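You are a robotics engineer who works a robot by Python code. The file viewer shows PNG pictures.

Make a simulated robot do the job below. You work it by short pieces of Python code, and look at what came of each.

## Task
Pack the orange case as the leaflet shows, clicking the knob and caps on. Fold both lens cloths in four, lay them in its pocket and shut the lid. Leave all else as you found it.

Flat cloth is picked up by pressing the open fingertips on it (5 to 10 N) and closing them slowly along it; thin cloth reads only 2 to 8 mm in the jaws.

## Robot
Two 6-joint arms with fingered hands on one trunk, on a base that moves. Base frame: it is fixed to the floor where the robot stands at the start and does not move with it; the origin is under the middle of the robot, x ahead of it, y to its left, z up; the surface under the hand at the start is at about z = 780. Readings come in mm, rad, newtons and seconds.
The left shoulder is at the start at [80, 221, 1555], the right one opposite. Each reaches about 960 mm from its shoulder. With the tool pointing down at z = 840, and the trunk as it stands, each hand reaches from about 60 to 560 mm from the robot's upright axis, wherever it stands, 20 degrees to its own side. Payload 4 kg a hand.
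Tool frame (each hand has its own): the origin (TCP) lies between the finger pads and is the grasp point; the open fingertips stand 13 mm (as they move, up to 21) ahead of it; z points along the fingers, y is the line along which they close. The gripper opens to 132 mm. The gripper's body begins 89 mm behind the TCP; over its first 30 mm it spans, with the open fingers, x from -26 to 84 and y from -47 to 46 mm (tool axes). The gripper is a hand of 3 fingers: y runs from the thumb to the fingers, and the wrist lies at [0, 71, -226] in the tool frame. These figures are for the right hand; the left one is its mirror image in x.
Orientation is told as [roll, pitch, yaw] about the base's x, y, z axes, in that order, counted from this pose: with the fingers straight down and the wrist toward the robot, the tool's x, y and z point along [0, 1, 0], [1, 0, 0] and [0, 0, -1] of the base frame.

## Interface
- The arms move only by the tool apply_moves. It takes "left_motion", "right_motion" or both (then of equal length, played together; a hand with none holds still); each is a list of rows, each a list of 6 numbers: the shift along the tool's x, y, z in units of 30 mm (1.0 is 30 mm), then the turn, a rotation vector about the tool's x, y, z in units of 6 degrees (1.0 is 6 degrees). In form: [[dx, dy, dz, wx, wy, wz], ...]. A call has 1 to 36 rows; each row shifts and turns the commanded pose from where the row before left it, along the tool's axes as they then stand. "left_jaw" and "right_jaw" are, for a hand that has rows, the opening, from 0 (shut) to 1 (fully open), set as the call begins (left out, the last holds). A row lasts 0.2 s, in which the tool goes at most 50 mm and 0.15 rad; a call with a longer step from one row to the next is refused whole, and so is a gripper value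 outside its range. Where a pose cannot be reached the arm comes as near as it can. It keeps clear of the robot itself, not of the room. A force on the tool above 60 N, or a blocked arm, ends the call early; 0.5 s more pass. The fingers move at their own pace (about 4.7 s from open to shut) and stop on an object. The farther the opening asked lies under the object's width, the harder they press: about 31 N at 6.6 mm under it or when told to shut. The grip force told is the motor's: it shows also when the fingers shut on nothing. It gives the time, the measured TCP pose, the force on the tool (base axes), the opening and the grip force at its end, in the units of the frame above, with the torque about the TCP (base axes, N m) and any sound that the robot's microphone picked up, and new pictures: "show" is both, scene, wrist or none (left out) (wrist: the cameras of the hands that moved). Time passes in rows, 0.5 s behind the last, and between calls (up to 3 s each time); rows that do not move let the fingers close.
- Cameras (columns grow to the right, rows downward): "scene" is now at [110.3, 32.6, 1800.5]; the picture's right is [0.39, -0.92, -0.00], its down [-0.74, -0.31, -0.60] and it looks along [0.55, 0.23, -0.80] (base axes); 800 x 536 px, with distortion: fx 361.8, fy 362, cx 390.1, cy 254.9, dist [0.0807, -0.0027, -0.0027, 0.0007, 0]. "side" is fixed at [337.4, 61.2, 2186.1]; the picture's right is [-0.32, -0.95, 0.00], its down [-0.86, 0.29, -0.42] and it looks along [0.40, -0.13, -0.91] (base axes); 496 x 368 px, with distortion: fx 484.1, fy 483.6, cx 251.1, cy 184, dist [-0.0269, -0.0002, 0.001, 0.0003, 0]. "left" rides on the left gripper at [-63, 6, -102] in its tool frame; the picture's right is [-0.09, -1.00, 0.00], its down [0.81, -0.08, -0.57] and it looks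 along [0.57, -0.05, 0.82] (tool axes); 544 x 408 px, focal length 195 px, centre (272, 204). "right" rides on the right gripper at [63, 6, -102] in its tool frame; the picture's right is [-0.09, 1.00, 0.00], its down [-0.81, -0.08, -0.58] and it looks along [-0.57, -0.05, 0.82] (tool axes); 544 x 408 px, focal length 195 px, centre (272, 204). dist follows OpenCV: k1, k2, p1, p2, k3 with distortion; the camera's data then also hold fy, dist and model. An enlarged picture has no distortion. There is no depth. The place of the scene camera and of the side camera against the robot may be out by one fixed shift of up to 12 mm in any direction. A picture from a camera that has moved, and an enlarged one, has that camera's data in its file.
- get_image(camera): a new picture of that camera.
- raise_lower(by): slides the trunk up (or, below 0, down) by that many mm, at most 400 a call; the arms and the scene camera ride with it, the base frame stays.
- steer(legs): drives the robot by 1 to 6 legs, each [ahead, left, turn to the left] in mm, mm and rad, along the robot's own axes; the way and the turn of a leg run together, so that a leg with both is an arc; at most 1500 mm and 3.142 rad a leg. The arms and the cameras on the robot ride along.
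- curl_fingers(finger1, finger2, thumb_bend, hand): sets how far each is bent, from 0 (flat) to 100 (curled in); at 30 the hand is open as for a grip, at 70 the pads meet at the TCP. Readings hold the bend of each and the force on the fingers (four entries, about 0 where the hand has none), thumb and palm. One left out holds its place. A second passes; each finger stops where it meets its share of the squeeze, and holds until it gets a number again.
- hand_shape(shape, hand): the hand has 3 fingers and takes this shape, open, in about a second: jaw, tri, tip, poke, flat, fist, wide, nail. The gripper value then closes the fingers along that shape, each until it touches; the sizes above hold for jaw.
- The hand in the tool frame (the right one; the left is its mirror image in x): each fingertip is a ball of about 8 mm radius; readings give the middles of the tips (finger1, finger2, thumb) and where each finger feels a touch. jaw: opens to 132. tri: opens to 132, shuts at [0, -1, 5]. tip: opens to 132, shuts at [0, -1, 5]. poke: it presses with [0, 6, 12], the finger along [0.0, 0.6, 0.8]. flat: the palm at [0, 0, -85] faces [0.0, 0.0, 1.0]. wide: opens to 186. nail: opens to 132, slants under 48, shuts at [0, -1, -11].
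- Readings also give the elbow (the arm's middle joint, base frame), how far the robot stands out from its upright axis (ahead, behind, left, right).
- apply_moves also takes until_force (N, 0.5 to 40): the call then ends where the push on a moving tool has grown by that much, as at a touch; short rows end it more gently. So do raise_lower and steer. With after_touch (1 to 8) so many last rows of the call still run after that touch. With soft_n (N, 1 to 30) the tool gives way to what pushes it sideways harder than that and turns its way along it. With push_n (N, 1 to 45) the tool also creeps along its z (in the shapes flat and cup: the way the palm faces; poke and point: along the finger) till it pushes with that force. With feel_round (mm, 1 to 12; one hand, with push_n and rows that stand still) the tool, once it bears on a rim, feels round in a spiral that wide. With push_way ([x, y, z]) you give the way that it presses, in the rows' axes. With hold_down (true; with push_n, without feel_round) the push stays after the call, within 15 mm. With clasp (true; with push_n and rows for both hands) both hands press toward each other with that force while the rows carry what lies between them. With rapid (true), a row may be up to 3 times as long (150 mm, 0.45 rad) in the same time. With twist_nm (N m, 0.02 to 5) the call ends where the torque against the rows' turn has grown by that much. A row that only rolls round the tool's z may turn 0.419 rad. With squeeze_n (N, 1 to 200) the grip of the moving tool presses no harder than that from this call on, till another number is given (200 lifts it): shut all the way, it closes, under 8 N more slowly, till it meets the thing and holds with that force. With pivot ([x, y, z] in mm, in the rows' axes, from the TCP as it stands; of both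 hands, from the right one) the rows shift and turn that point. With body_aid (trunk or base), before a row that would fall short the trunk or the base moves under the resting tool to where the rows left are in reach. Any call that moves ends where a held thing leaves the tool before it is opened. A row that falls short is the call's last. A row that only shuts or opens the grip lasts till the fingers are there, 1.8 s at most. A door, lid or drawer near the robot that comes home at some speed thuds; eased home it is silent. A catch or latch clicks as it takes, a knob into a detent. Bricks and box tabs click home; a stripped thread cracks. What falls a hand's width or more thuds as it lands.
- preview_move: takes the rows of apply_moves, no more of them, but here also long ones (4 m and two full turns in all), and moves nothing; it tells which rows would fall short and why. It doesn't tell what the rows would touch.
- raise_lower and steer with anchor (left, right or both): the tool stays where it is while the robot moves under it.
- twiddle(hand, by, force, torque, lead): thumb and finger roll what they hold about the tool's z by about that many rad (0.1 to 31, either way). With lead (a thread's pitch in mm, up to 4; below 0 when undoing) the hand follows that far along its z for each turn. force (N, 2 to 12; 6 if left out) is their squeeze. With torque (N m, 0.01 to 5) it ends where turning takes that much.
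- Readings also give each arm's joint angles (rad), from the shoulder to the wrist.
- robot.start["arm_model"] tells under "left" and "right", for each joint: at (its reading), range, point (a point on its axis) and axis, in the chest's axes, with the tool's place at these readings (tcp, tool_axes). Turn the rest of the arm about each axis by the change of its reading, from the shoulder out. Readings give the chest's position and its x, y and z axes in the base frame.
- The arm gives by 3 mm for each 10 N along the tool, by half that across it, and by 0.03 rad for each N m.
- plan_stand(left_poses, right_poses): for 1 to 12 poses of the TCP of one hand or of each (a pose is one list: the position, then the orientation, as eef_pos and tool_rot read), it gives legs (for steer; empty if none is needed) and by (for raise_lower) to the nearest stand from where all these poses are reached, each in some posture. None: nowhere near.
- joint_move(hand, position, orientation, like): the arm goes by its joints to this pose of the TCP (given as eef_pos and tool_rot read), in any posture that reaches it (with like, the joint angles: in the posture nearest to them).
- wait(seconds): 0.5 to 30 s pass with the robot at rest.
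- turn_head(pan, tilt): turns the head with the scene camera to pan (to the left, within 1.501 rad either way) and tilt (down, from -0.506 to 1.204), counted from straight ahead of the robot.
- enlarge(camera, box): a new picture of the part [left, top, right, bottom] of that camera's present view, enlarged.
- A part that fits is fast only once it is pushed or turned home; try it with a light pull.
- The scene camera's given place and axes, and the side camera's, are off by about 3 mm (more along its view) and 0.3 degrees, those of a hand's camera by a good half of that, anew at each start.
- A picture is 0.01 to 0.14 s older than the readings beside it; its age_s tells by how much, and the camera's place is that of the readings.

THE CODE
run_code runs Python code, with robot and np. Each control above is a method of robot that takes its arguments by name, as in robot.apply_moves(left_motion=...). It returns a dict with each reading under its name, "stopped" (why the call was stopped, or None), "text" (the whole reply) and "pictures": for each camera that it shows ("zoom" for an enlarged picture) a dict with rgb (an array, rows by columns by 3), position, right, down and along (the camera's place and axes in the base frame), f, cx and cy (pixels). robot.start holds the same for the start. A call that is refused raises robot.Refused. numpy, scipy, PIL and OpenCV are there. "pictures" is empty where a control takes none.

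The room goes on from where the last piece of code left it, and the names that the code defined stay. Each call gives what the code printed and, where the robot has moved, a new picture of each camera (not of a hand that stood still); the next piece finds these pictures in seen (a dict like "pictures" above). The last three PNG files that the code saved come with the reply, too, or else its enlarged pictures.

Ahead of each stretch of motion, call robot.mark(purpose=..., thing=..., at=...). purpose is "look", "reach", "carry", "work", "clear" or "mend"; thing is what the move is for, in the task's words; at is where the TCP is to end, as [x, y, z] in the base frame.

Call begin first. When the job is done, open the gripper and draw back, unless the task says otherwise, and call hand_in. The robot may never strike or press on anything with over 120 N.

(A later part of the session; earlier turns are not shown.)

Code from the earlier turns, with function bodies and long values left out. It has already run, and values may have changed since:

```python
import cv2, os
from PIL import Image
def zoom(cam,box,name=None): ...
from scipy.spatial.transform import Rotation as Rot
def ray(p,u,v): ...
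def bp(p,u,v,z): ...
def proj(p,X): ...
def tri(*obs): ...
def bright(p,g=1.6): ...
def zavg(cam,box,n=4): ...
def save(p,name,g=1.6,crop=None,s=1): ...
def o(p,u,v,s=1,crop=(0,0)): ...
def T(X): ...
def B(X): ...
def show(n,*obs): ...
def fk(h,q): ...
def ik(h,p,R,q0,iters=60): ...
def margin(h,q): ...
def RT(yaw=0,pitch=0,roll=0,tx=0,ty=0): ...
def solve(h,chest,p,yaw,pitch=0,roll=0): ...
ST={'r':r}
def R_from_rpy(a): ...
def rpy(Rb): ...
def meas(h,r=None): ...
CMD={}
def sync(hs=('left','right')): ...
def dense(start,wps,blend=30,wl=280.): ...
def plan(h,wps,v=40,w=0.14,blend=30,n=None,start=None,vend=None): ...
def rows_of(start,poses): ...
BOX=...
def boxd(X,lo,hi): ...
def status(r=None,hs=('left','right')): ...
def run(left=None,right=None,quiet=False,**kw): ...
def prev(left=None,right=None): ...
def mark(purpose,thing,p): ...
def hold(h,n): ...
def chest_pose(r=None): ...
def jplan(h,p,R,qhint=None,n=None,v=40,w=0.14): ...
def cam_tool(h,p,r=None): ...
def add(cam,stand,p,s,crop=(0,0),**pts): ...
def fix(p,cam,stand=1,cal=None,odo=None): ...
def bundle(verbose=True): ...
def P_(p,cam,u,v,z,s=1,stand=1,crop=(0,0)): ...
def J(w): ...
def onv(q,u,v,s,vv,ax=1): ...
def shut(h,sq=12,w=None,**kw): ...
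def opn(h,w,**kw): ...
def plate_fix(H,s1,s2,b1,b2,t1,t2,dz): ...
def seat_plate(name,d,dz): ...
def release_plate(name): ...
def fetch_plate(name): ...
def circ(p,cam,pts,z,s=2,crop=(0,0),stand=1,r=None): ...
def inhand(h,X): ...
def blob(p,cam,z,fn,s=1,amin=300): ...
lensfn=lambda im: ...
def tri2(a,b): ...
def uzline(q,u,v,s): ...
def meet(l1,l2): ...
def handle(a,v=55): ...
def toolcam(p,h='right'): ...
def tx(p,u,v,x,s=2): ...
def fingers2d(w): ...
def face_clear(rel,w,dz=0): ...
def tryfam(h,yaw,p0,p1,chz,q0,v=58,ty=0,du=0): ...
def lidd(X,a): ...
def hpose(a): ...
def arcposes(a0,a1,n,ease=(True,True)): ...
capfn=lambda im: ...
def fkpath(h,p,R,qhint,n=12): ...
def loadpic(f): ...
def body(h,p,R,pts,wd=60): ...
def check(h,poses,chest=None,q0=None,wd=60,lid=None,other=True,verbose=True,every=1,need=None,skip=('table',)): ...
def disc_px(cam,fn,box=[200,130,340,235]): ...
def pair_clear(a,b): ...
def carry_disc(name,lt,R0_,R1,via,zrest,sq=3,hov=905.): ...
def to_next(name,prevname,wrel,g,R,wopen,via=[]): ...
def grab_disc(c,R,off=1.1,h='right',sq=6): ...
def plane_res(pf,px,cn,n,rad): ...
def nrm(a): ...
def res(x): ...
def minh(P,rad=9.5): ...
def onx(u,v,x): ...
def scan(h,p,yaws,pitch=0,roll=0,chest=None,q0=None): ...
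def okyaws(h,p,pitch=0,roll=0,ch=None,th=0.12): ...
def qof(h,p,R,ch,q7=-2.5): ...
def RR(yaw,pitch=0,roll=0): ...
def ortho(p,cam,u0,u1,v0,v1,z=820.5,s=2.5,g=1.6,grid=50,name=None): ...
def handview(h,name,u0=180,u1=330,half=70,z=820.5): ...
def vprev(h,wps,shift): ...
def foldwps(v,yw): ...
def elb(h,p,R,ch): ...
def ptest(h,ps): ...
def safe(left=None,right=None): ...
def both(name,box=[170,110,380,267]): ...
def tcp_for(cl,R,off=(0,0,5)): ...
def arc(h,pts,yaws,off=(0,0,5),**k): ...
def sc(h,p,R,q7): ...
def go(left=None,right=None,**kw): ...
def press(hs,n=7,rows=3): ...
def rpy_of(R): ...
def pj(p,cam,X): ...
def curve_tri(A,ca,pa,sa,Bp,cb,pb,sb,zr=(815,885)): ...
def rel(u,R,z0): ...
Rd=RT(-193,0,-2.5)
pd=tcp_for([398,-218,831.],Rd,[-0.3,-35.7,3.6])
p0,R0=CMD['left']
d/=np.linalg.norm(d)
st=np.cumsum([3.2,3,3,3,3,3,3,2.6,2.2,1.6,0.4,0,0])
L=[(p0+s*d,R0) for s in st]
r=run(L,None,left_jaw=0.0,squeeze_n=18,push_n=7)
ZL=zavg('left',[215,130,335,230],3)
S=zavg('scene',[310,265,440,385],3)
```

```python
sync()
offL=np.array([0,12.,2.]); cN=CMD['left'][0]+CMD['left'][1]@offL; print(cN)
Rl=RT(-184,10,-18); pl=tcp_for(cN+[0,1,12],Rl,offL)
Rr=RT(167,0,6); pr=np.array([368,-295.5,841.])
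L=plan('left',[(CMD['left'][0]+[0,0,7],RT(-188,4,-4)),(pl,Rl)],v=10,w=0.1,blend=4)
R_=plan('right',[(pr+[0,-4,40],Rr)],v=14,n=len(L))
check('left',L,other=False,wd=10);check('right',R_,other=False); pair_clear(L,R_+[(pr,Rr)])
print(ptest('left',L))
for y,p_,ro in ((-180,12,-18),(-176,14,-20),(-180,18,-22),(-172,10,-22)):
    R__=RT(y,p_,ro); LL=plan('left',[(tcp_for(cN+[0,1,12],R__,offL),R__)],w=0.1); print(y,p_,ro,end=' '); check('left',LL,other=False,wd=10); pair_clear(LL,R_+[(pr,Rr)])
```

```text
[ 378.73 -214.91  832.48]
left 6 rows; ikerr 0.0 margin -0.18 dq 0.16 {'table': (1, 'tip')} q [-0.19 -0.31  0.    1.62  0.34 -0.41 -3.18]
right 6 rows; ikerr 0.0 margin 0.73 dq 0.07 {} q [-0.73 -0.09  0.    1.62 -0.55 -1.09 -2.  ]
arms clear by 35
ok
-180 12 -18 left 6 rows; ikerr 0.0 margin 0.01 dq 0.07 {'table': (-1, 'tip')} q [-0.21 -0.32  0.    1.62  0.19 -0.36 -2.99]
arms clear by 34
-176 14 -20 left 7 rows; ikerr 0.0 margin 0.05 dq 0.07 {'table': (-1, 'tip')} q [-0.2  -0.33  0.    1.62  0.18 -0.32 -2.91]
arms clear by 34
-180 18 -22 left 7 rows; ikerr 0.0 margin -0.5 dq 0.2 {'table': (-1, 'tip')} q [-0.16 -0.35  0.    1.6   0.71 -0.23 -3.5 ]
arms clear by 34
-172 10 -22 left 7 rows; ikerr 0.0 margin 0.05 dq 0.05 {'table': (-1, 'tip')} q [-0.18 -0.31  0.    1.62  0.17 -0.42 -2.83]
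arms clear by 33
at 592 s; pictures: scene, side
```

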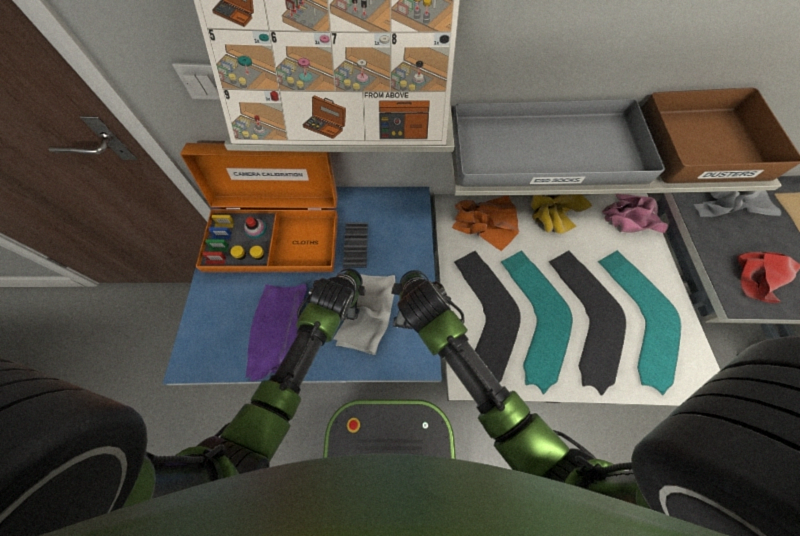

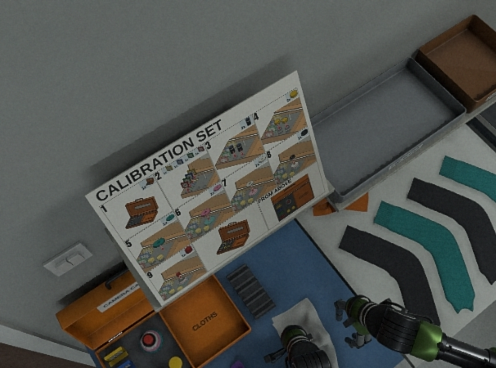

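```python
BOX.pop('case',None)
BOX.update({'front':([488,-152,819],[493,218,857]),'back':([671,-152,819],[677,218,857]),'rwall':([488,-152,819],[677,-146,857]),'div':([488,26,819],[677,218,857]),'parts':([505,55,819],[665,205,890]),'rack':([505,-246,819],[655,-178,850])})
cR=chest_pose()[1]
def qL(p,R,ch,h='left',q0=None):
    cp,cR=ch; q,e=ik(h,cR.T@(np.array(p,float)-cp),cR.T@R,np.array([-0.4,-0.2,0,1.6,-0.3,-0.8,-2.6] if q0 is None else q0),200); return q,(round(margin(h,q),2) if e<0.01 else -9)
for cu,cz in ((-32,1537),(20,1537),(55,1537),(20,1440),(55,1440),(-32,1400),(55,1350),(20,1350)):
    ch=(np.array([cu,-98,cz]),cR); out=[]
    for p in ((325,24,835),(350,10,960),(480,-17,950),(640,-17,850)): out.append(qL(p,RT(-178,0,0 if p[2]<840 else -8),ch)[1])
    out.append('|')
    for p in ((325,-55,835),(350,-70,960),(480,-100,950),(640,-100,850)): out.append(qL(p,RT(180,0,8),ch,'right')[1])
    out.append('| lid')
    for a in (99.4,80,50,20,0): out.append(qL(*hpose(a),ch,'right')[1])
    print(cu,cz,out)
```

```text
-32 1537 [np.float64(0.57), np.float64(0.32), np.float64(0.27), np.float64(0.24), '|', np.float64(1.0), np.float64(0.66), np.float64(0.44), -9, '| lid', -9, np.float64(0.96), np.float64(0.98), np.float64(0.85), np.float64(0.81)]
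20 1537 [np.float64(0.69), np.float64(0.41), np.float64(0.32), np.float64(0.24), '|', np.float64(0.89), np.float64(0.57), np.float64(0.51), np.float64(0.46), '| lid', np.float64(0.76), np.float64(1.05), np.float64(0.89), np.float64(0.74), np.float64(0.7)]
55 1537 [np.float64(0.62), np.float64(0.36), np.float64(0.36), np.float64(0.26), '|', np.float64(0.78), np.float64(0.53), np.float64(0.56), np.float64(0.47), '| lid', np.float64(0.94), np.float64(1.0), np.float64(0.82), np.float64(0.66), np.float64(0.61)]
20 1440 [np.float64(0.47), np.float64(0.15), np.float64(0.27), np.float64(0.2), '|', np.float64(0.65), np.float64(0.33), np.float64(0.43), np.float64(0.35), '| lid', np.float64(0.95), np.float64(0.86), np.float64(0.88), np.float64(0.74), np.float64(0.7)]
55 1440 [np.float64(0.43), np.float64(0.09), np.float64(0.31), np.float64(0.22), '|', np.float64(0.61), np.float64(0.28), np.float64(0.47), np.float64(0.37), '| lid', np.float64(0.9), np.float64(0.84), np.float64(0.82), np.float64(0.66), np.float64(0.61)]
-32 1400 [np.float64(0.39), np.float64(0.16), np.float64(0.22), np.float64(0.17), '|', np.float64(0.61), np.float64(0.34), np.float64(0.35), np.float64(0.3), '| lid', np.float64(0.93), np.float64(0.79), np.float64(0.86), np.float64(0.85), np.float64(0.82)]
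55 1350 [np.float64(0.16), np.float64(-0.12), np.float64(0.22), np.float64(0.19), '|', np.float64(0.36), np.float64(0.1), np.float64(0.32), np.float64(0.32), '| lid', np.float64(0.67), np.float64(0.61), np.float64(0.66), np.float64(0.66), np.float64(0.61)]
20 1350 [np.float64(0.21), np.float64(-0.05), np.float64(0.23), np.float64(0.18), '|', np.float64(0.41), np.float64(0.16), np.float64(0.36), np.float64(0.3), '| lid', np.float64(0.7), np.float64(0.63), np.float64(0.72), np.float64(0.71), np.float64(0.7)]
at 592 s; pictures: none, as the robot has not moved
```

```python
Rl=RT(-181,2,-9); pl=tcp_for(cN+[0,1,8],Rl,offL)
Rr=RT(168,0,5); pr=np.array([368,-295.5,841.5])
L=plan('left',[(CMD['left'][0]+[0,0,5],RT(-187,0,-3)),(pl,Rl)],v=10,w=0.1,blend=3,n=7)
R_=plan('right',[(pr+[0,-4,34],Rr),(pr,Rr)],v=18,blend=18,n=len(L))
check('left',L,other=False,wd=10,need=5);check('right',R_,other=False,need=5); assert pair_clear(L,R_)>12
mark('reach','white lens cloth',pr)
r=go(L,R_,right_jaw=J(45))
press(['right'],6.5)
handview('right','a.png')
ZL=zavg('left',[60,110,484,310],3); Image.fromarray(cv2.resize(bright(ZL,1.5),None,fx=2.2,fy=2.2,interpolation=cv2.INTER_CUBIC)).save('b.png')
ZR=zavg('right',[60,110,484,310],3); ortho(ZR,'right',220,500,-370,-190,z=823,s=3,g=1.3,grid=20,name='c.png')
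```

```text
left 7 rows; ikerr 0.0 margin 0.07 dq 0.08 {'table': (0, 'tip')} q [-0.3  -0.23  0.    1.61 -0.12 -0.64 -2.73]
right 7 rows; ikerr 0.0 margin 0.74 dq 0.08 {'table': (6, 'tip')} q [-0.74 -0.06  0.    1.46 -0.6  -1.   -1.93]
arms clear by 14
left at [ 390.52 -212.73  840.9 ] cmd-err [-0.13  1.07 -2.01] [ 0.08 -0.25 -0.23] F [ 0.96 -0.29 -0.8 ] w 5.6 g 17.8
right at [ 368.28 -295.54  841.3 ] cmd-err [ 0.28 -0.04 -0.2 ] [-0.04 -0.35  0.36] F [ 0.29 -0.09  0.6 ] w 44.0 g 0.1
t 594.0 chest z 1537.5 stopped: None ["left joints allow a turn about the tool's z of: [0.0, -0.698]", "right joints allow a turn about the tool's z of: [0.698, -0.698]"]
right at [ 368.27 -294.91  835.1 ] cmd-err [0. 0. 0.] [0. 0. 0.] F [-0.06 -1.24  5.1 ] w 45.2 g 0.0
t 595.7 chest z 1537.6 stopped: None ["right joints allow a turn about the tool's z of: [0.698, -0.698]"]
at 596 s; pictures: scene, right, left, side, a.png, b.png, c.png
```

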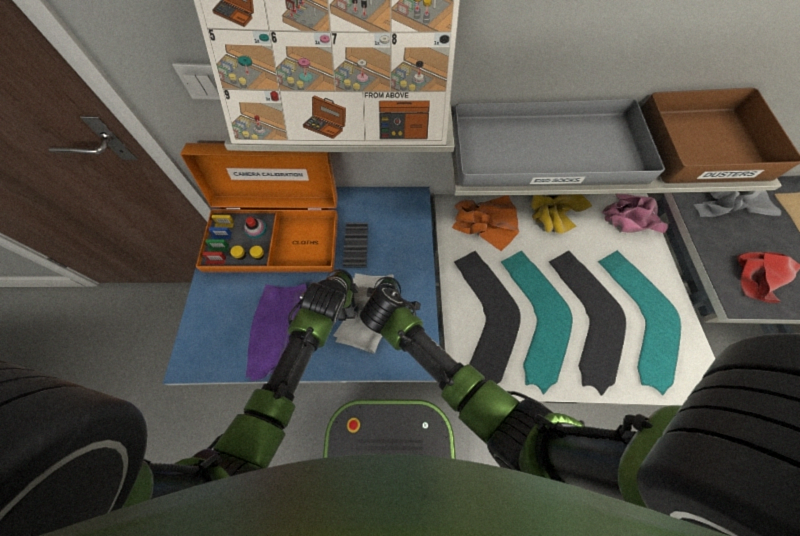

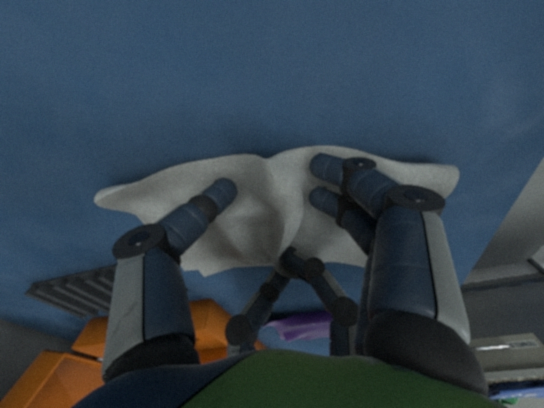

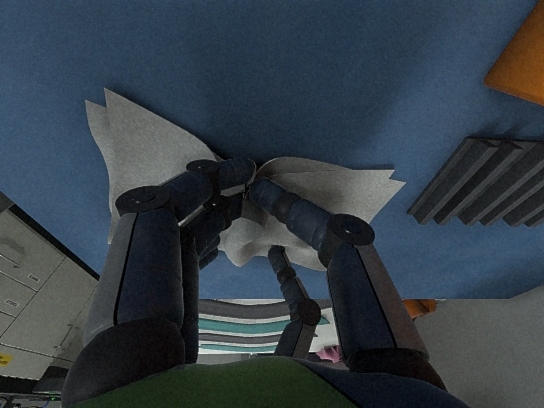

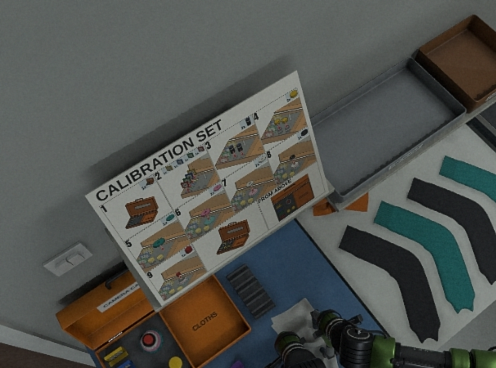

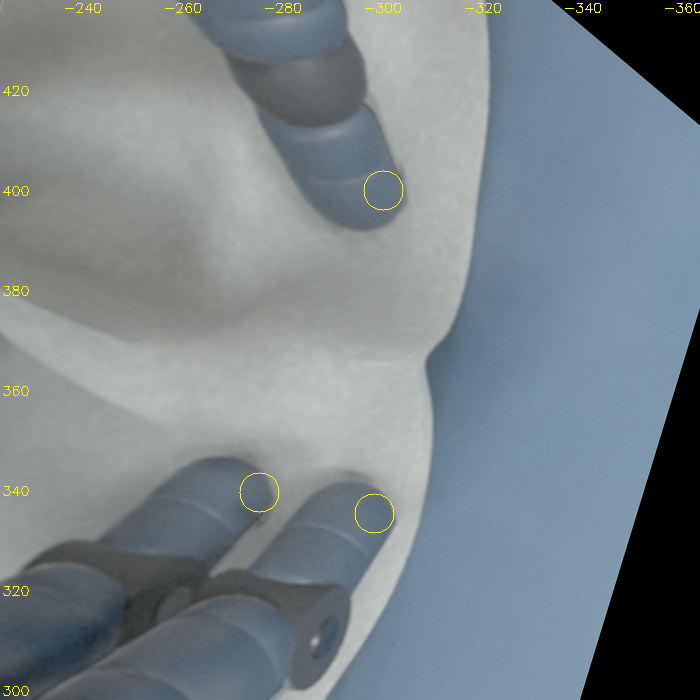

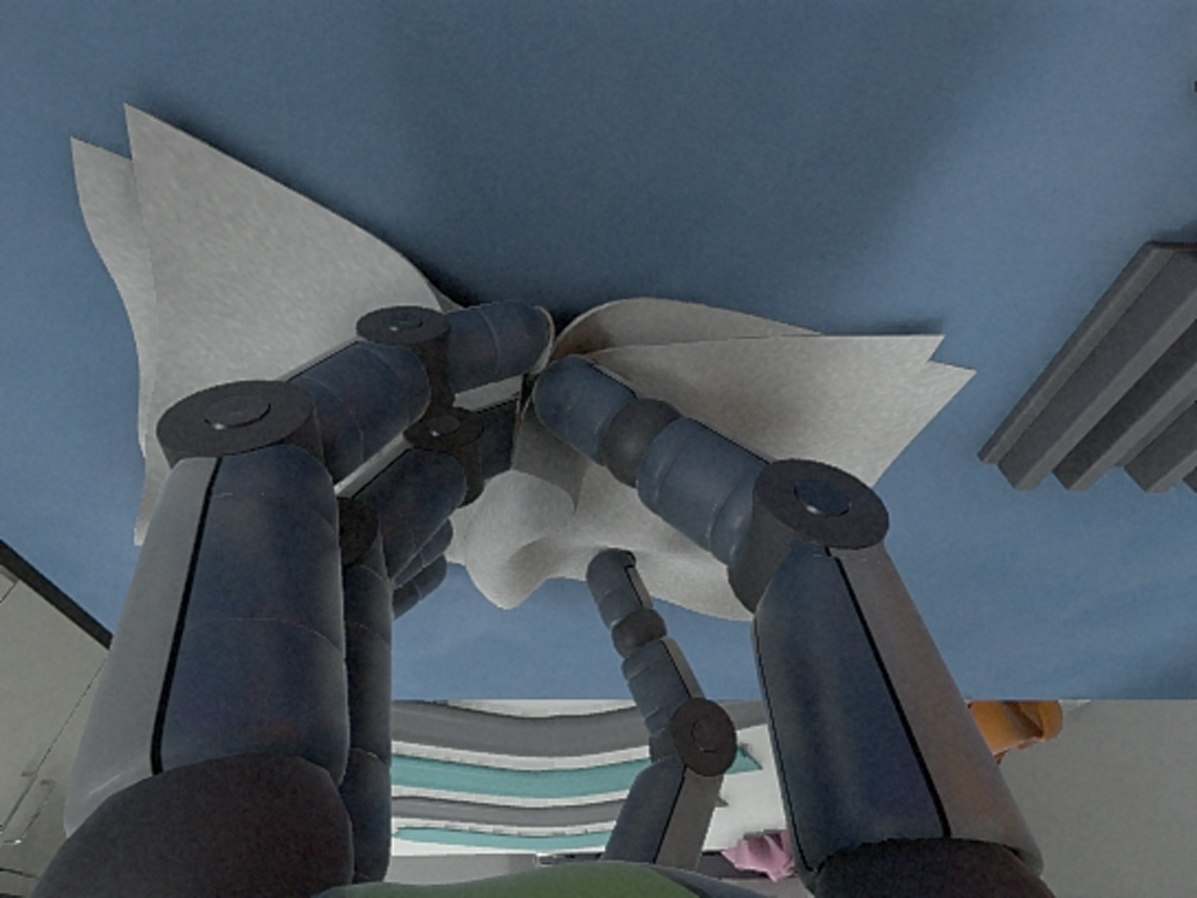

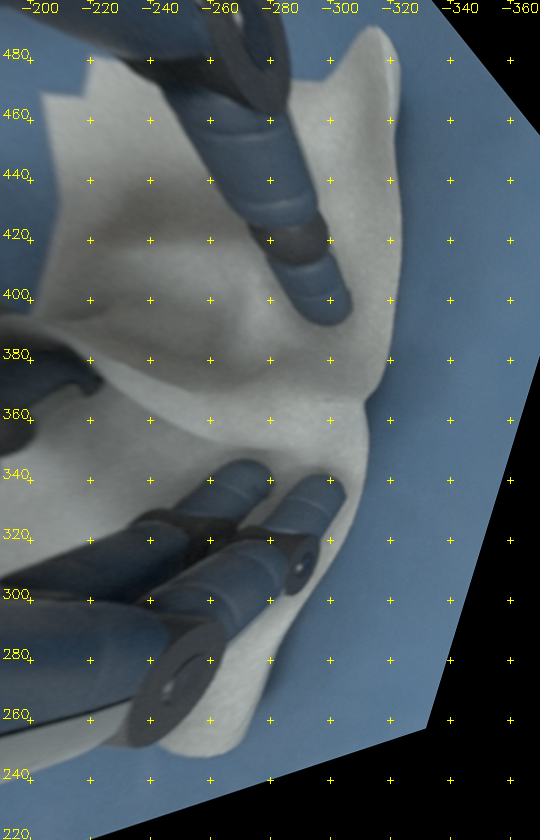

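```python
r=run(None,hold('right',10),right_jaw=0.0,squeeze_n=18,push_n=6.5)
assert r['right_grasp_force']>12
print(r['right_fingertips'])
sync(['right'])
offR=np.mean(r['right_fingertips'][:2],0)*0.5+np.array(r['right_fingertips'][2])*0.5
cM=CMD['right'][0]+CMD['right'][1]@offR; cN=CMD['left'][0]+CMD['left'][1]@offL; print(cM,cN,np.linalg.norm(cM-cN))
mark('work','white lens cloth',(375,-255,890))
Rl=RT(-180,2,-9); Rr=RT(174,0,9)
L=plan('left',[(tcp_for((376,-211,885),Rl,offL),Rl)],v=12); R_=plan('right',[(tcp_for((370,-297,883),Rr,offR),Rr)],v=12,n=len(L))
check('left',L,other=False,wd=10,need=5);check('right',R_,other=False,wd=10,need=5); assert pair_clear(L,R_)>10
r=go(L,R_)
a=[bright(zavg(h,[100,60,444,318],2),1.5) for h in ('left','right')]; Image.fromarray(cv2.resize(np.hstack(a),None,fx=1.6,fy=1.6,interpolation=cv2.INTER_CUBIC)).save('c.png')
```

```text
right at [ 368.91 -294.16  835.1 ] cmd-err [0.64 0.74 0.  ] [ 0.2  -0.16 -0.  ] F [-1.34  0.41  6.8 ] w 1.2 g 18.2
t 600.7 chest z 1537.5 stopped: None ["right joints allow a turn about the tool's z of: [0.524, -0.698]"]
[[11.7, 11.1, 2.8], [-12.7, 5.8, 5.8], [0.0, -6.1, 2.9]]
[ 367.83 -293.36  831.55] [ 378.73 -213.91  840.48] 80.69697721519515
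left 6 rows; ikerr 0.0 margin 0.27 dq 0.04 {'table': (10, 'tip')} q [-0.3  -0.26  0.    1.77 -0.12 -0.77 -2.73]
right 6 rows; ikerr 0.0 margin 0.85 dq 0.05 {'table': (4, 'tip')} q [-0.68 -0.13  0.    1.66 -0.45 -0.98 -2.15]
arms clear by 19
left at [ 387.74 -210.53  885.1 ] cmd-err [-0.18  0.16 -2.29] [ 0.   -0.29 -0.2 ] F [ 0.77 -4.   -0.6 ] w 5.6 g 17.9
right at [ 370.71 -297.53  883.8 ] cmd-err [-0.43  0.4  -2.7 ] [-0.05  0.16 -0.05] F [ 0.57  3.59 -0.3 ] w 0.8 g 17.8
t 602.3 chest z 1537.5 stopped: None ["left joints allow a turn about the tool's z of: [0.0, -2.094]", "right joints allow a turn about the tool's z of: [1.745, -0.524]"]
at 602 s; pictures: scene, right, left, side, c.png
```

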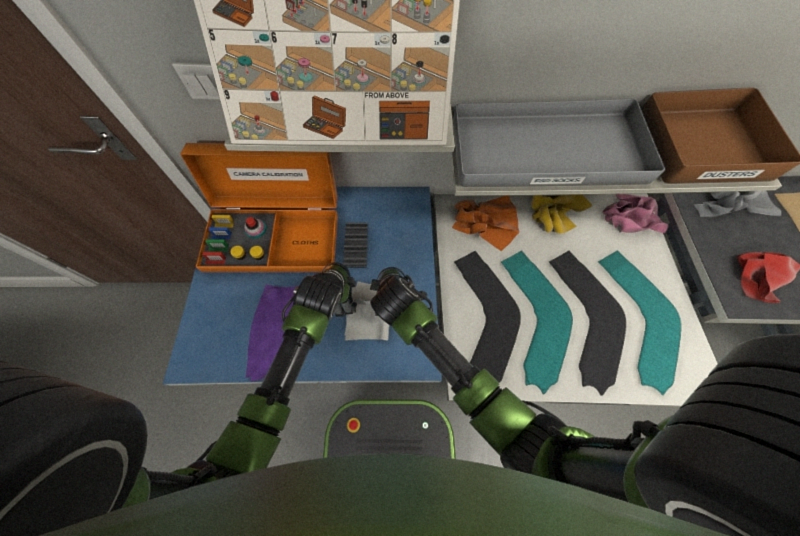

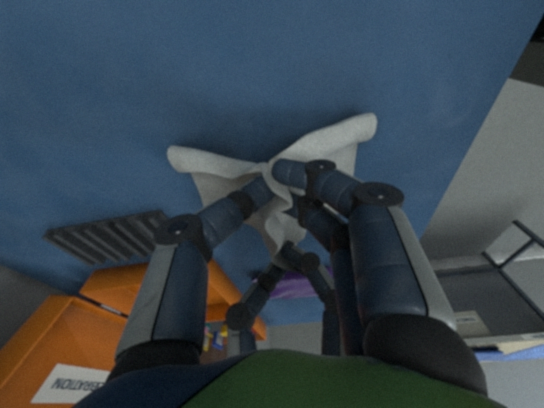

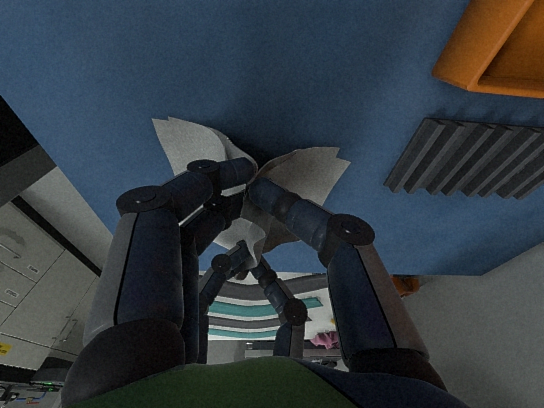

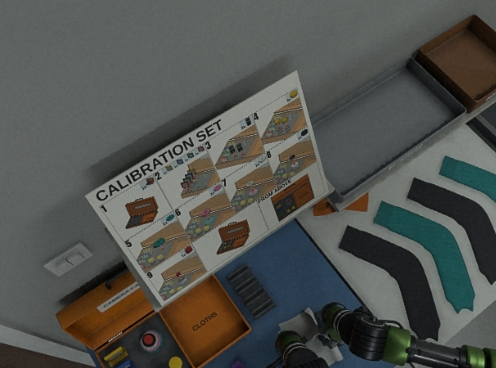

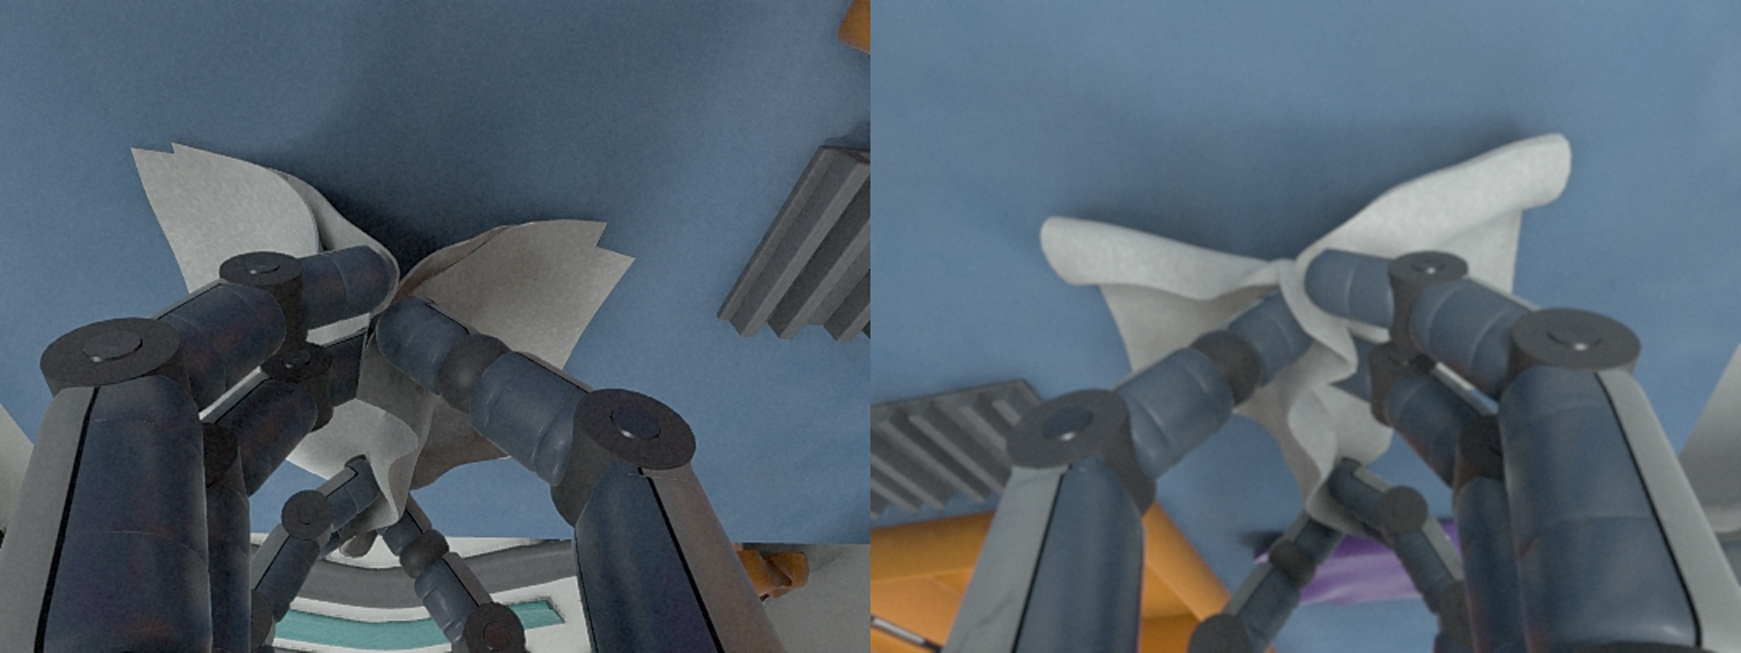

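```python
mark('carry','white lens cloth',(372,-278,975))
Rl=RT(-178,2,-9); Rr=RT(180,0,9)
L=plan('left',[(tcp_for((372,-216,930),Rl,offL),Rl),(tcp_for((368,-236,974),Rl,offL),Rl)],v=18); R_=plan('right',[(tcp_for((370,-300,930),Rr,offR),Rr),(tcp_for((368,-320.5,974),Rr,offR),Rr)],v=18,n=len(L))
check('left',L,other=False,wd=10,need=5);check('right',R_,other=False,wd=10,need=5); assert pair_clear(L,R_)>10
r=go(L,R_)
a=[bright(zavg(h,[100,40,444,298],2),1.5) for h in ('left','right')]; Image.fromarray(cv2.resize(np.hstack(a),None,fx=1.6,fy=1.6,interpolation=cv2.INTER_CUBIC)).save('c.png')
```

```text
left 7 rows; ikerr 0.0 margin 0.28 dq 0.05 {} q [-0.4  -0.27  0.    2.04 -0.2  -1.05 -2.62]
right 7 rows; ikerr 0.0 margin 0.56 dq 0.07 {} q [-0.61 -0.18  0.    1.98 -0.3  -1.14 -2.44]
arms clear by 40
left at [ 379.08 -234.55  974.1 ] cmd-err [-0.84  0.73 -2.23] [-0.04 -0.21 -0.28] F [ 1.1  -0.86 -1.  ] w 5.6 g 17.8
right at [ 368.72 -321.28  974.7 ] cmd-err [-0.46  0.03 -2.82] [-0.12  0.29 -0.42] F [ 0.47  1.53 -0.4 ] w 0.8 g 17.5
t 604.3 chest z 1537.5 stopped: None ["left joints allow a turn about the tool's z of: [0.175, -1.396]", "right joints allow a turn about the tool's z of: [1.396, -0.349]"]
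at 604 s; pictures: scene, right, left, side, c.png
```

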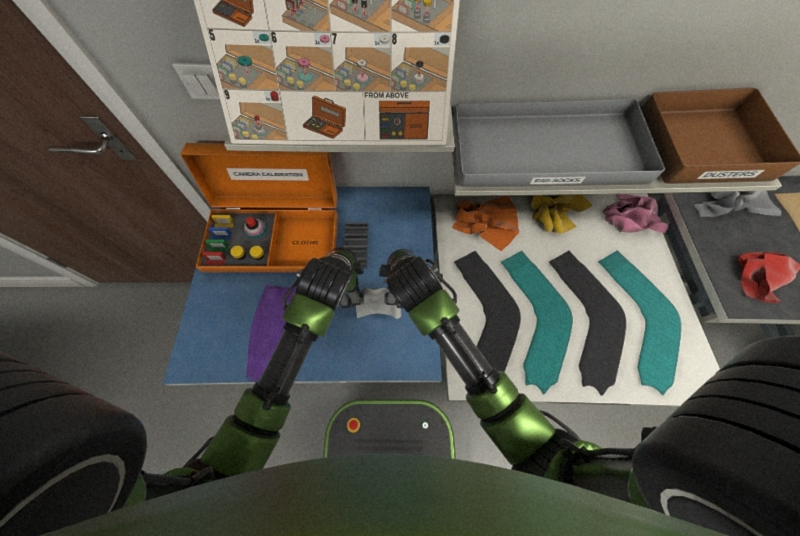

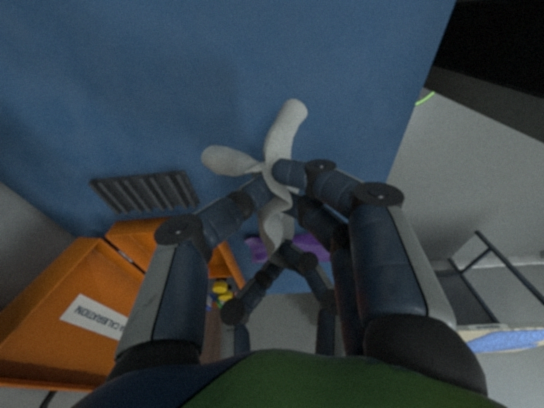

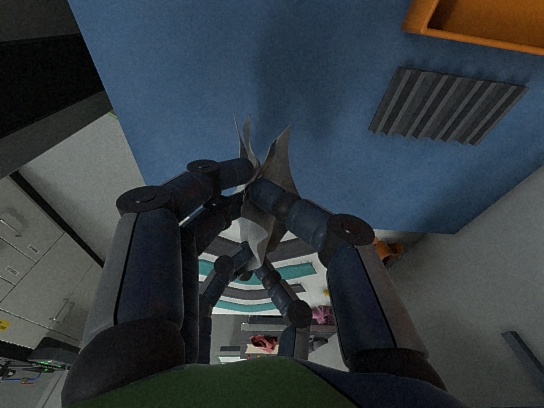

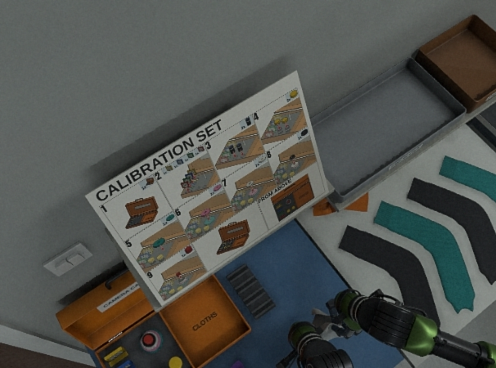

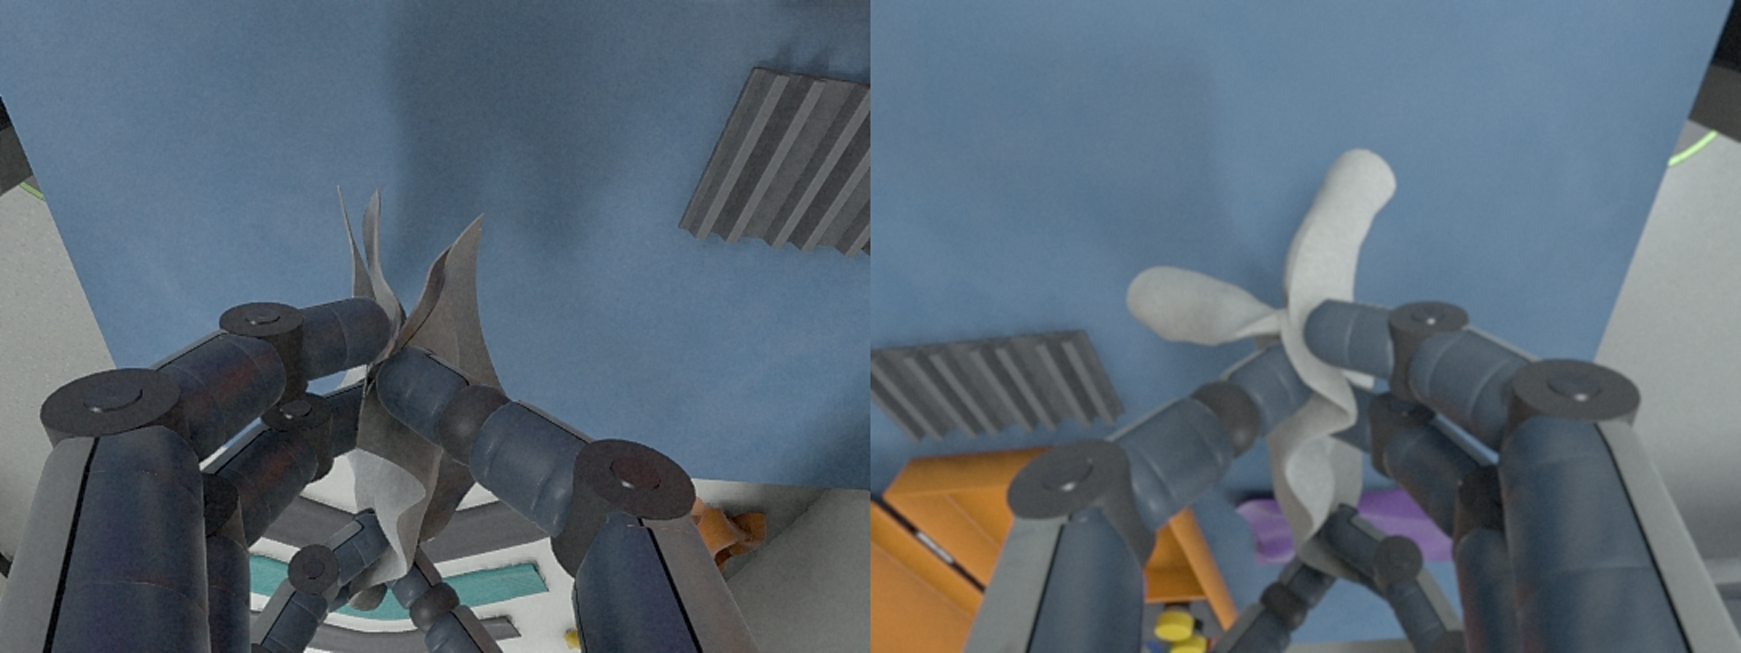

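```python
hp,hR=hpose(99.4)
lidpath=[(np.array([615,70,1050.]),RT(180,38,ty=7)),(np.array([690,67,1092.]),RT(180,48,ty=7)),(hp-22*hR[:,2],hR),(hp,hR)]
for cu,cz in ((25,1537),(45,1537),(25,1440),(25,1380)):
    ch=(np.array([cu,-98,cz]),cR); print(cu,cz)
    q0=qL(*lidpath[0],ch,'right')[0]
    q=check('right',lidpath,chest=ch,q0=q0,other=False,wd=24)
    for a in (80,60,40,20,0): q=check('right',[hpose(a)],chest=ch,q0=q,other=False,wd=10,lid=a,verbose=a in(80,0))
    for h,v,R in (('left',-18,Rl),('right',-103,Rr)):
        ps=[(np.array([u,v,z]),R) for u,z in ((440,940),(520,935),(600,880),(645,848))]
        check(h,ps,chest=ch,q0=qL(*ps[0],ch,h)[0],other=False,wd=26)
```

```text
25 1537
right 4 rows; ikerr 0.0 margin 0.79 dq 0.23 {'wall': (27, 'tip'), 'shelf': (11, 'cam'), 'leaflet': (39, 'cam'), 'switch': (30, 'finger'), 'brk2': (3, 'cam'), 'lid': (-6, 'tip')} q [-0.74  0.65  0.    0.82 -1.45 -0.83 -1.68]
right 1 rows; ikerr 0.0 margin 1.05 dq 0.39 {'shelf': (19, 'cam'), 'brk2': (15, 'cam'), 'lid': (-7, 'tip')} q [-0.82  0.42  0.    1.22 -1.34 -0.91 -1.83]
right 1 rows; ikerr 0.0 margin 0.68 dq 0.33 {'front': (27, 'tip'), 'div': (27, 'tip'), 'parts': (24, 'tip'), 'lid': (-8, 'tip')} q [-1.18  0.14  0.    0.98 -1.73 -1.14 -1.04]
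left 4 rows; ikerr 0.0 margin 0.24 dq 0.43 {'table': (10, 'tip'), 'back': (-6, 'tip'), 'div': (23, 'finger'), 'parts': (33, 'cam'), 'lid': (-8, 'finger')} q [-0.23  0.33  0.    0.97 -0.1  -0.57 -2.76]
right 4 rows; ikerr 0.0 margin 0.42 dq 0.45 {'table': (11, 'tip'), 'back': (-6, 'tip'), 'rwall': (20, 'finger'), 'lid': (-8, 'finger')} q [-0.36  0.44  0.    0.81 -0.22 -0.56 -2.57]
45 1537
right 4 rows; ikerr 0.0 margin 0.9 dq 0.21 {'wall': (27, 'tip'), 'shelf': (11, 'cam'), 'leaflet': (39, 'cam'), 'switch': (30, 'finger'), 'brk2': (3, 'cam'), 'lid': (-6, 'tip')} q [-0.76  0.59  0.    0.93 -1.41 -0.86 -1.73]
right 1 rows; ikerr 0.0 margin 1.02 dq 0.35 {'shelf': (19, 'cam'), 'brk2': (15, 'cam'), 'lid': (-7, 'tip')} q [-0.85  0.38  0.    1.28 -1.33 -0.94 -1.85]
right 1 rows; ikerr 0.0 margin 0.63 dq 0.32 {'front': (27, 'tip'), 'div': (27, 'tip'), 'parts': (24, 'tip'), 'lid': (-8, 'tip')} q [-1.23  0.12  0.    1.01 -1.7  -1.18 -1.05]
left 4 rows; ikerr 0.0 margin 0.25 dq 0.41 {'table': (10, 'tip'), 'back': (-6, 'tip'), 'div': (23, 'finger'), 'parts': (33, 'cam'), 'lid': (-8, 'finger')} q [-0.24  0.26  0.    1.07 -0.11 -0.6  -2.75]
right 4 rows; ikerr 0.0 margin 0.44 dq 0.42 {'table': (11, 'tip'), 'back': (-6, 'tip'), 'rwall': (20, 'finger'), 'lid': (-8, 'finger')} q [-0.38  0.37  0.    0.93 -0.23 -0.6  -2.56]
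25 1440
right 4 rows; ikerr 0.0 margin 0.87 dq 0.17 {'wall': (27, 'tip'), 'shelf': (11, 'cam'), 'leaflet': (39, 'cam'), 'switch': (30, 'finger'), 'brk2': (3, 'cam'), 'lid': (-6, 'tip')} q [-0.74  0.63  0.    1.14 -1.2  -0.9  -2.06]
right 1 rows; ikerr 0.0 margin 0.86 dq 0.31 {'shelf': (19, 'cam'), 'brk2': (15, 'cam'), 'lid': (-7, 'tip')} q [-0.82  0.45  0.    1.46 -1.16 -0.99 -2.14]
right 1 rows; ikerr 0.0 margin 0.68 dq 0.29 {'front': (27, 'tip'), 'div': (27, 'tip'), 'parts': (24, 'tip'), 'lid': (-8, 'tip')} q [-1.18  0.02  0.    1.43 -1.57 -1.11 -1.4 ]
left 4 rows; ikerr 0.0 margin 0.2 dq 0.37 {'table': (10, 'tip'), 'back': (-6, 'tip'), 'div': (23, 'finger'), 'parts': (33, 'cam'), 'lid': (-8, 'finger')} q [-0.23  0.26  0.    1.36 -0.07 -0.88 -2.8 ]
right 4 rows; ikerr 0.0 margin 0.34 dq 0.37 {'table': (11, 'tip'), 'back': (-6, 'tip'), 'rwall': (20, 'finger'), 'lid': (-8, 'finger')} q [-0.36  0.35  0.    1.24 -0.15 -0.89 -2.67]
25 1380
right 4 rows; ikerr 0.0 margin 0.72 dq 0.18 {'wall': (27, 'tip'), 'shelf': (11, 'cam'), 'leaflet': (39, 'cam'), 'switch': (30, 'finger'), 'brk2': (3, 'cam'), 'lid': (-6, 'tip')} q [-0.74  0.66  0.    1.26 -1.1  -0.96 -2.23]
right 1 rows; ikerr 0.0 margin 0.7 dq 0.3 {'shelf': (19, 'cam'), 'brk2': (15, 'cam'), 'lid': (-7, 'tip')} q [-0.82  0.5   0.    1.56 -1.07 -1.06 -2.3 ]
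right 1 rows; ikerr 0.0 margin 0.69 dq 0.28 {'front': (27, 'tip'), 'div': (27, 'tip'), 'parts': (24, 'tip'), 'lid': (-8, 'tip')} q [-1.18 -0.    0.    1.63 -1.48 -1.12 -1.6 ]
left 4 rows; ikerr 0.0 margin 0.19 dq 0.35 {'table': (10, 'tip'), 'back': (-6, 'tip'), 'div': (23, 'finger'), 'parts': (33, 'cam'), 'lid': (-8, 'finger')} q [-0.23  0.27  0.    1.53 -0.06 -1.06 -2.81]
right 4 rows; ikerr 0.0 margin 0.31 dq 0.35 {'table': (11, 'tip'), 'back': (-6, 'tip'), 'rwall': (20, 'finger'), 'lid': (-8, 'finger')} q [-0.36  0.35  0.    1.42 -0.13 -1.07 -2.7 ]
at 604 s; pictures: none, as the robot has not moved
```

```python
mark('carry','white lens cloth',(428,-60,975))
r=robot.steer(legs=[[60,218,0]]); ST['r']=r; sync(); status(); print(chest_pose()[0])
S=zavg('scene',[250,190,480,360],4); save(S,'a.png',1.3)
ZL=zavg('left',[150,0,544,296],3); ortho(ZL,'left',400,700,-170,130,z=857,s=2.5,g=1.5,grid=50,name='b.png')
ZR=zavg('right',[0,0,394,296],3); ortho(ZR,'right',400,700,-200,100,z=857,s=2.5,g=1.5,grid=50,name='c.png')
```

```text
left at [440.23 -14.73 974.1 ] cmd-err [0. 0. 0.] [0. 0. 0.] F [ 0.97 -1.97 -1.6 ] w 5.6 g 17.6
right at [ 429.61 -101.28  974.5 ] cmd-err [0. 0. 0.] [0. 0. 0.] F [0.38 1.24 0.  ] w 0.8 g 17.8
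t 606.5 chest z 1537.5 stopped: None []
[  28.91  -91.98 1537.5 ]
at 607 s; pictures: scene, right, left, side, a.png, b.png, c.png
```

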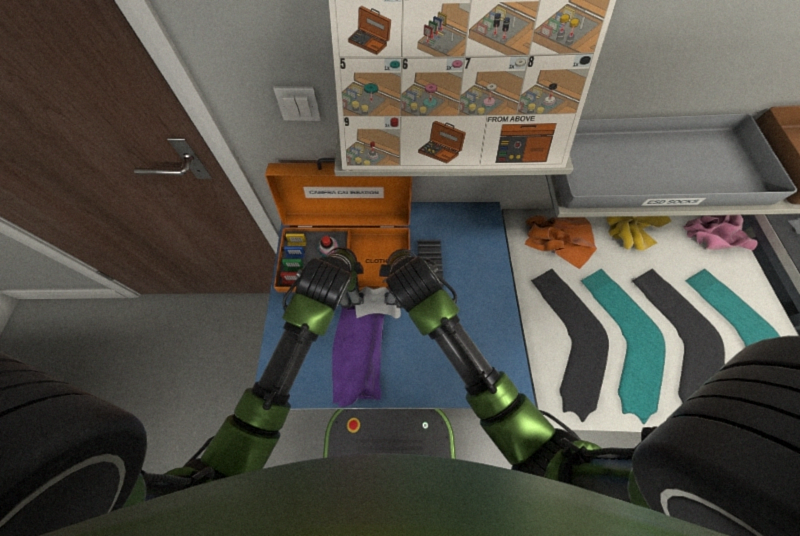

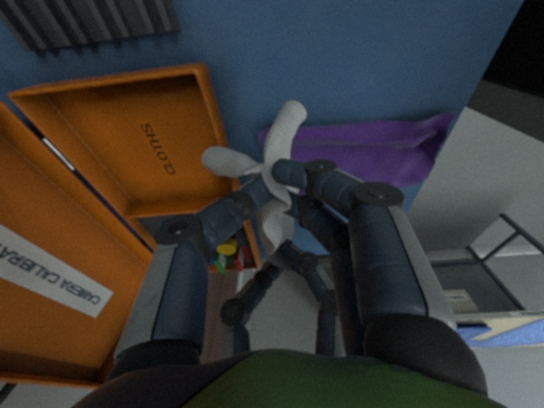

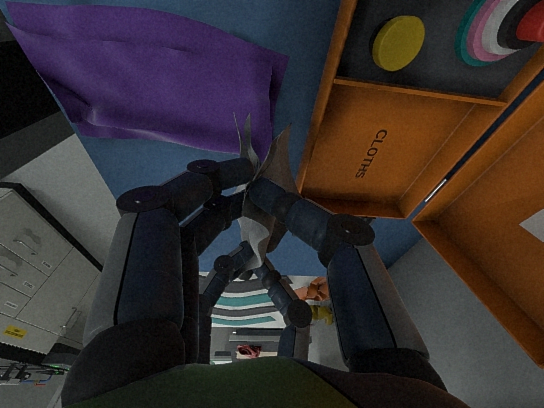

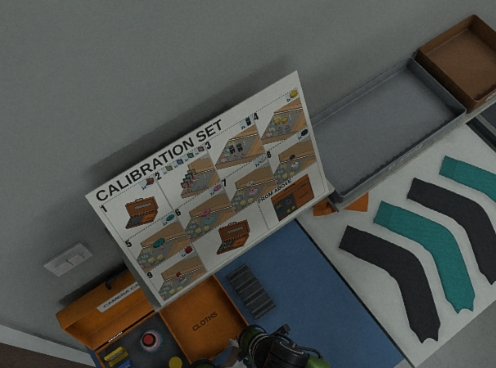

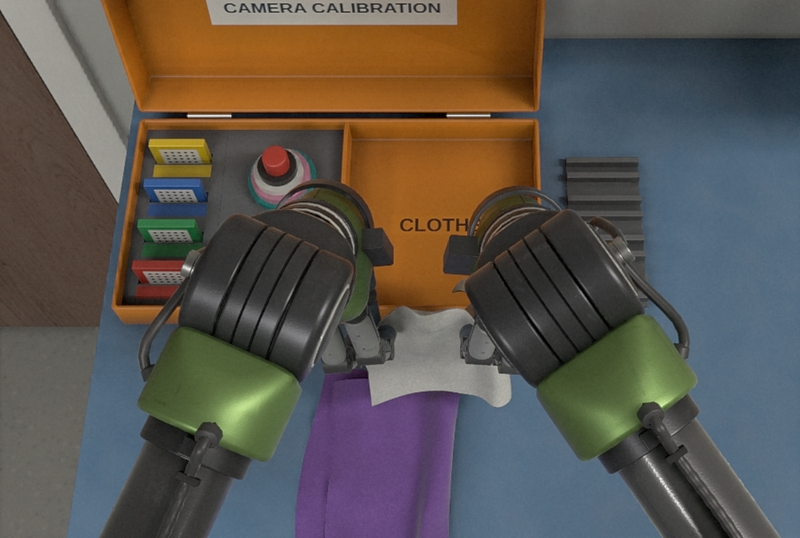

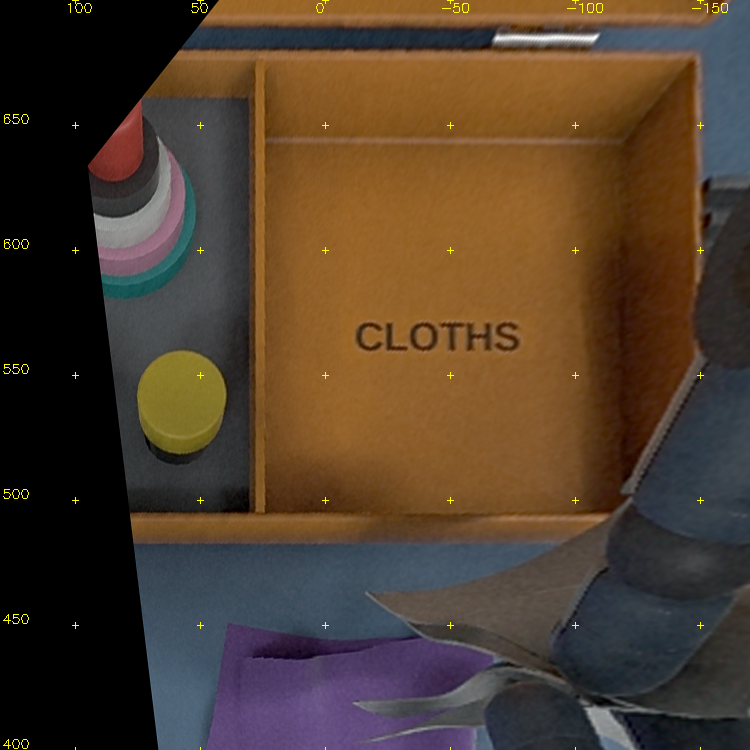

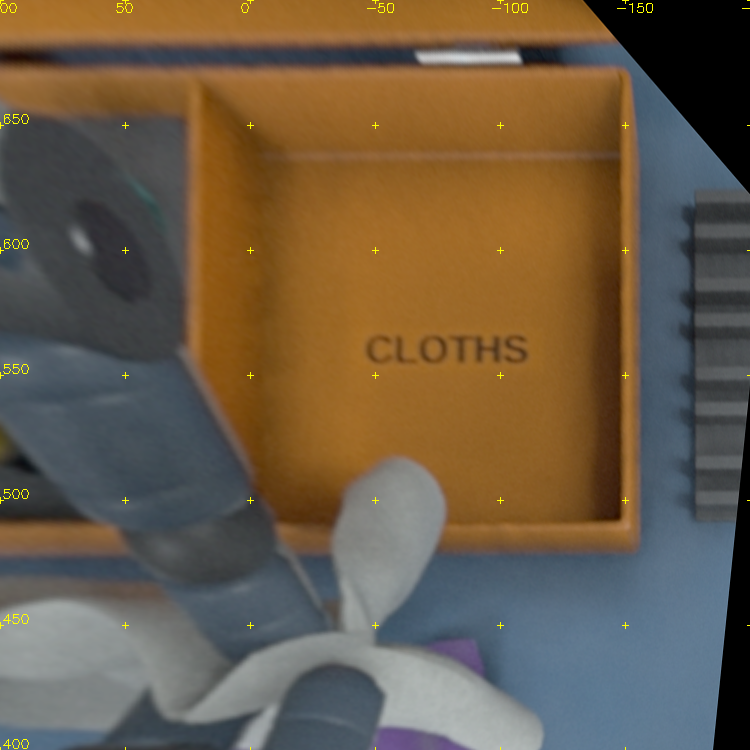

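```python
print('far tip',tri2((S,'scene',1,453,290,1),(ZR,'right',1,*(pj(ZR,'right',[515,-62,857])),1)))
def pocket(path,rl,rr,yl=-176,yr=178,vL=-19,vR=-103.5,v=24,w=0.11,blend=30):
    L=plan('left',[(tcp_for((u+2,vL,z),RT(yl,p,rl),offL),RT(yl,p,rl)) for u,z,p in path],v=v,w=w,blend=blend)
    # the right hand follows the left clamp row by row
    R_=[]; N=len(L); cl0=CMD['left'][0]+CMD['left'][1]@offL; cr0=CMD['right'][0]+CMD['right'][1]@offR
    R0=CMD['right'][1]; pit0=np.degrees(np.arcsin(CMD['left'][1][0,2]))
    for k,(p,R) in enumerate(L):
        s=min(1,(k+1)/5); c=p+R@offL; pit=np.degrees(np.arctan2(R[0,2],-R[2,2]))
        Rr_=Rot.from_matrix([R0,RT(yr,pit,rr)]).mean(weights=[1-s+1e-9,s]).as_matrix()
        d=(cr0-cl0)*(1-s)+s*np.array([-3,vR-vL,0]); R_.append((tcp_for(c+d,Rr_,offR),Rr_))
    return L,R_
for rl,rr,yl,yr in ((-9,9,-178,180),(-4,6,-176,178),(-3,8,-170,175),(-6,6,-168,170)):
    L,R_=pocket([(600,972,26),(645,945,28)],rl,rr,yl,yr); print(rl,rr,yl,yr)
    check('left',L,other=False,wd=10);check('right',R_,other=False,wd=10); pair_clear(L,R_)
```

```text
far tip (array([501.55, -72.95, 875.07]), [5.0, 5.0])
-9 9 -178 180
left 11 rows; ikerr 0.0 margin 0.37 dq 0.09 {'lid': (34, 'finger')} q [-0.28  0.06  0.    1.48 -0.46 -0.39 -2.48]
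right 11 rows; ikerr 0.0 margin 0.53 dq 0.12 {} q [-0.44  0.09  0.    1.43 -0.72 -0.44 -2.2 ]
arms clear by 41
-4 6 -176 178
left 11 rows; ikerr 0.0 margin 0.39 dq 0.09 {'lid': (34, 'finger')} q [-0.34  0.07  0.    1.46 -0.71 -0.48 -2.26]
right 11 rows; ikerr 0.0 margin 0.56 dq 0.11 {} q [-0.47  0.1   0.    1.42 -0.84 -0.52 -2.09]
arms clear by 11
-3 8 -170 175
left 11 rows; ikerr 0.0 margin 0.4 dq 0.09 {'lid': (35, 'finger')} q [-0.36  0.09  0.    1.45 -0.83 -0.56 -2.08]
right 11 rows; ikerr 0.0 margin 0.58 dq 0.11 {} q [-0.46  0.1   0.    1.42 -0.83 -0.52 -2.04]
arms clear by 6
-6 6 -168 170
left 11 rows; ikerr 0.0 margin 0.39 dq 0.09 {'lid': (36, 'finger')} q [-0.34  0.08  0.    1.46 -0.77 -0.53 -2.08]
right 11 rows; ikerr 0.0 margin 0.6 dq 0.13 {} q [-0.49  0.12  0.    1.4  -0.93 -0.61 -1.9 ]
arms clear by 2
at 607 s; pictures: none, as the robot has not moved
```

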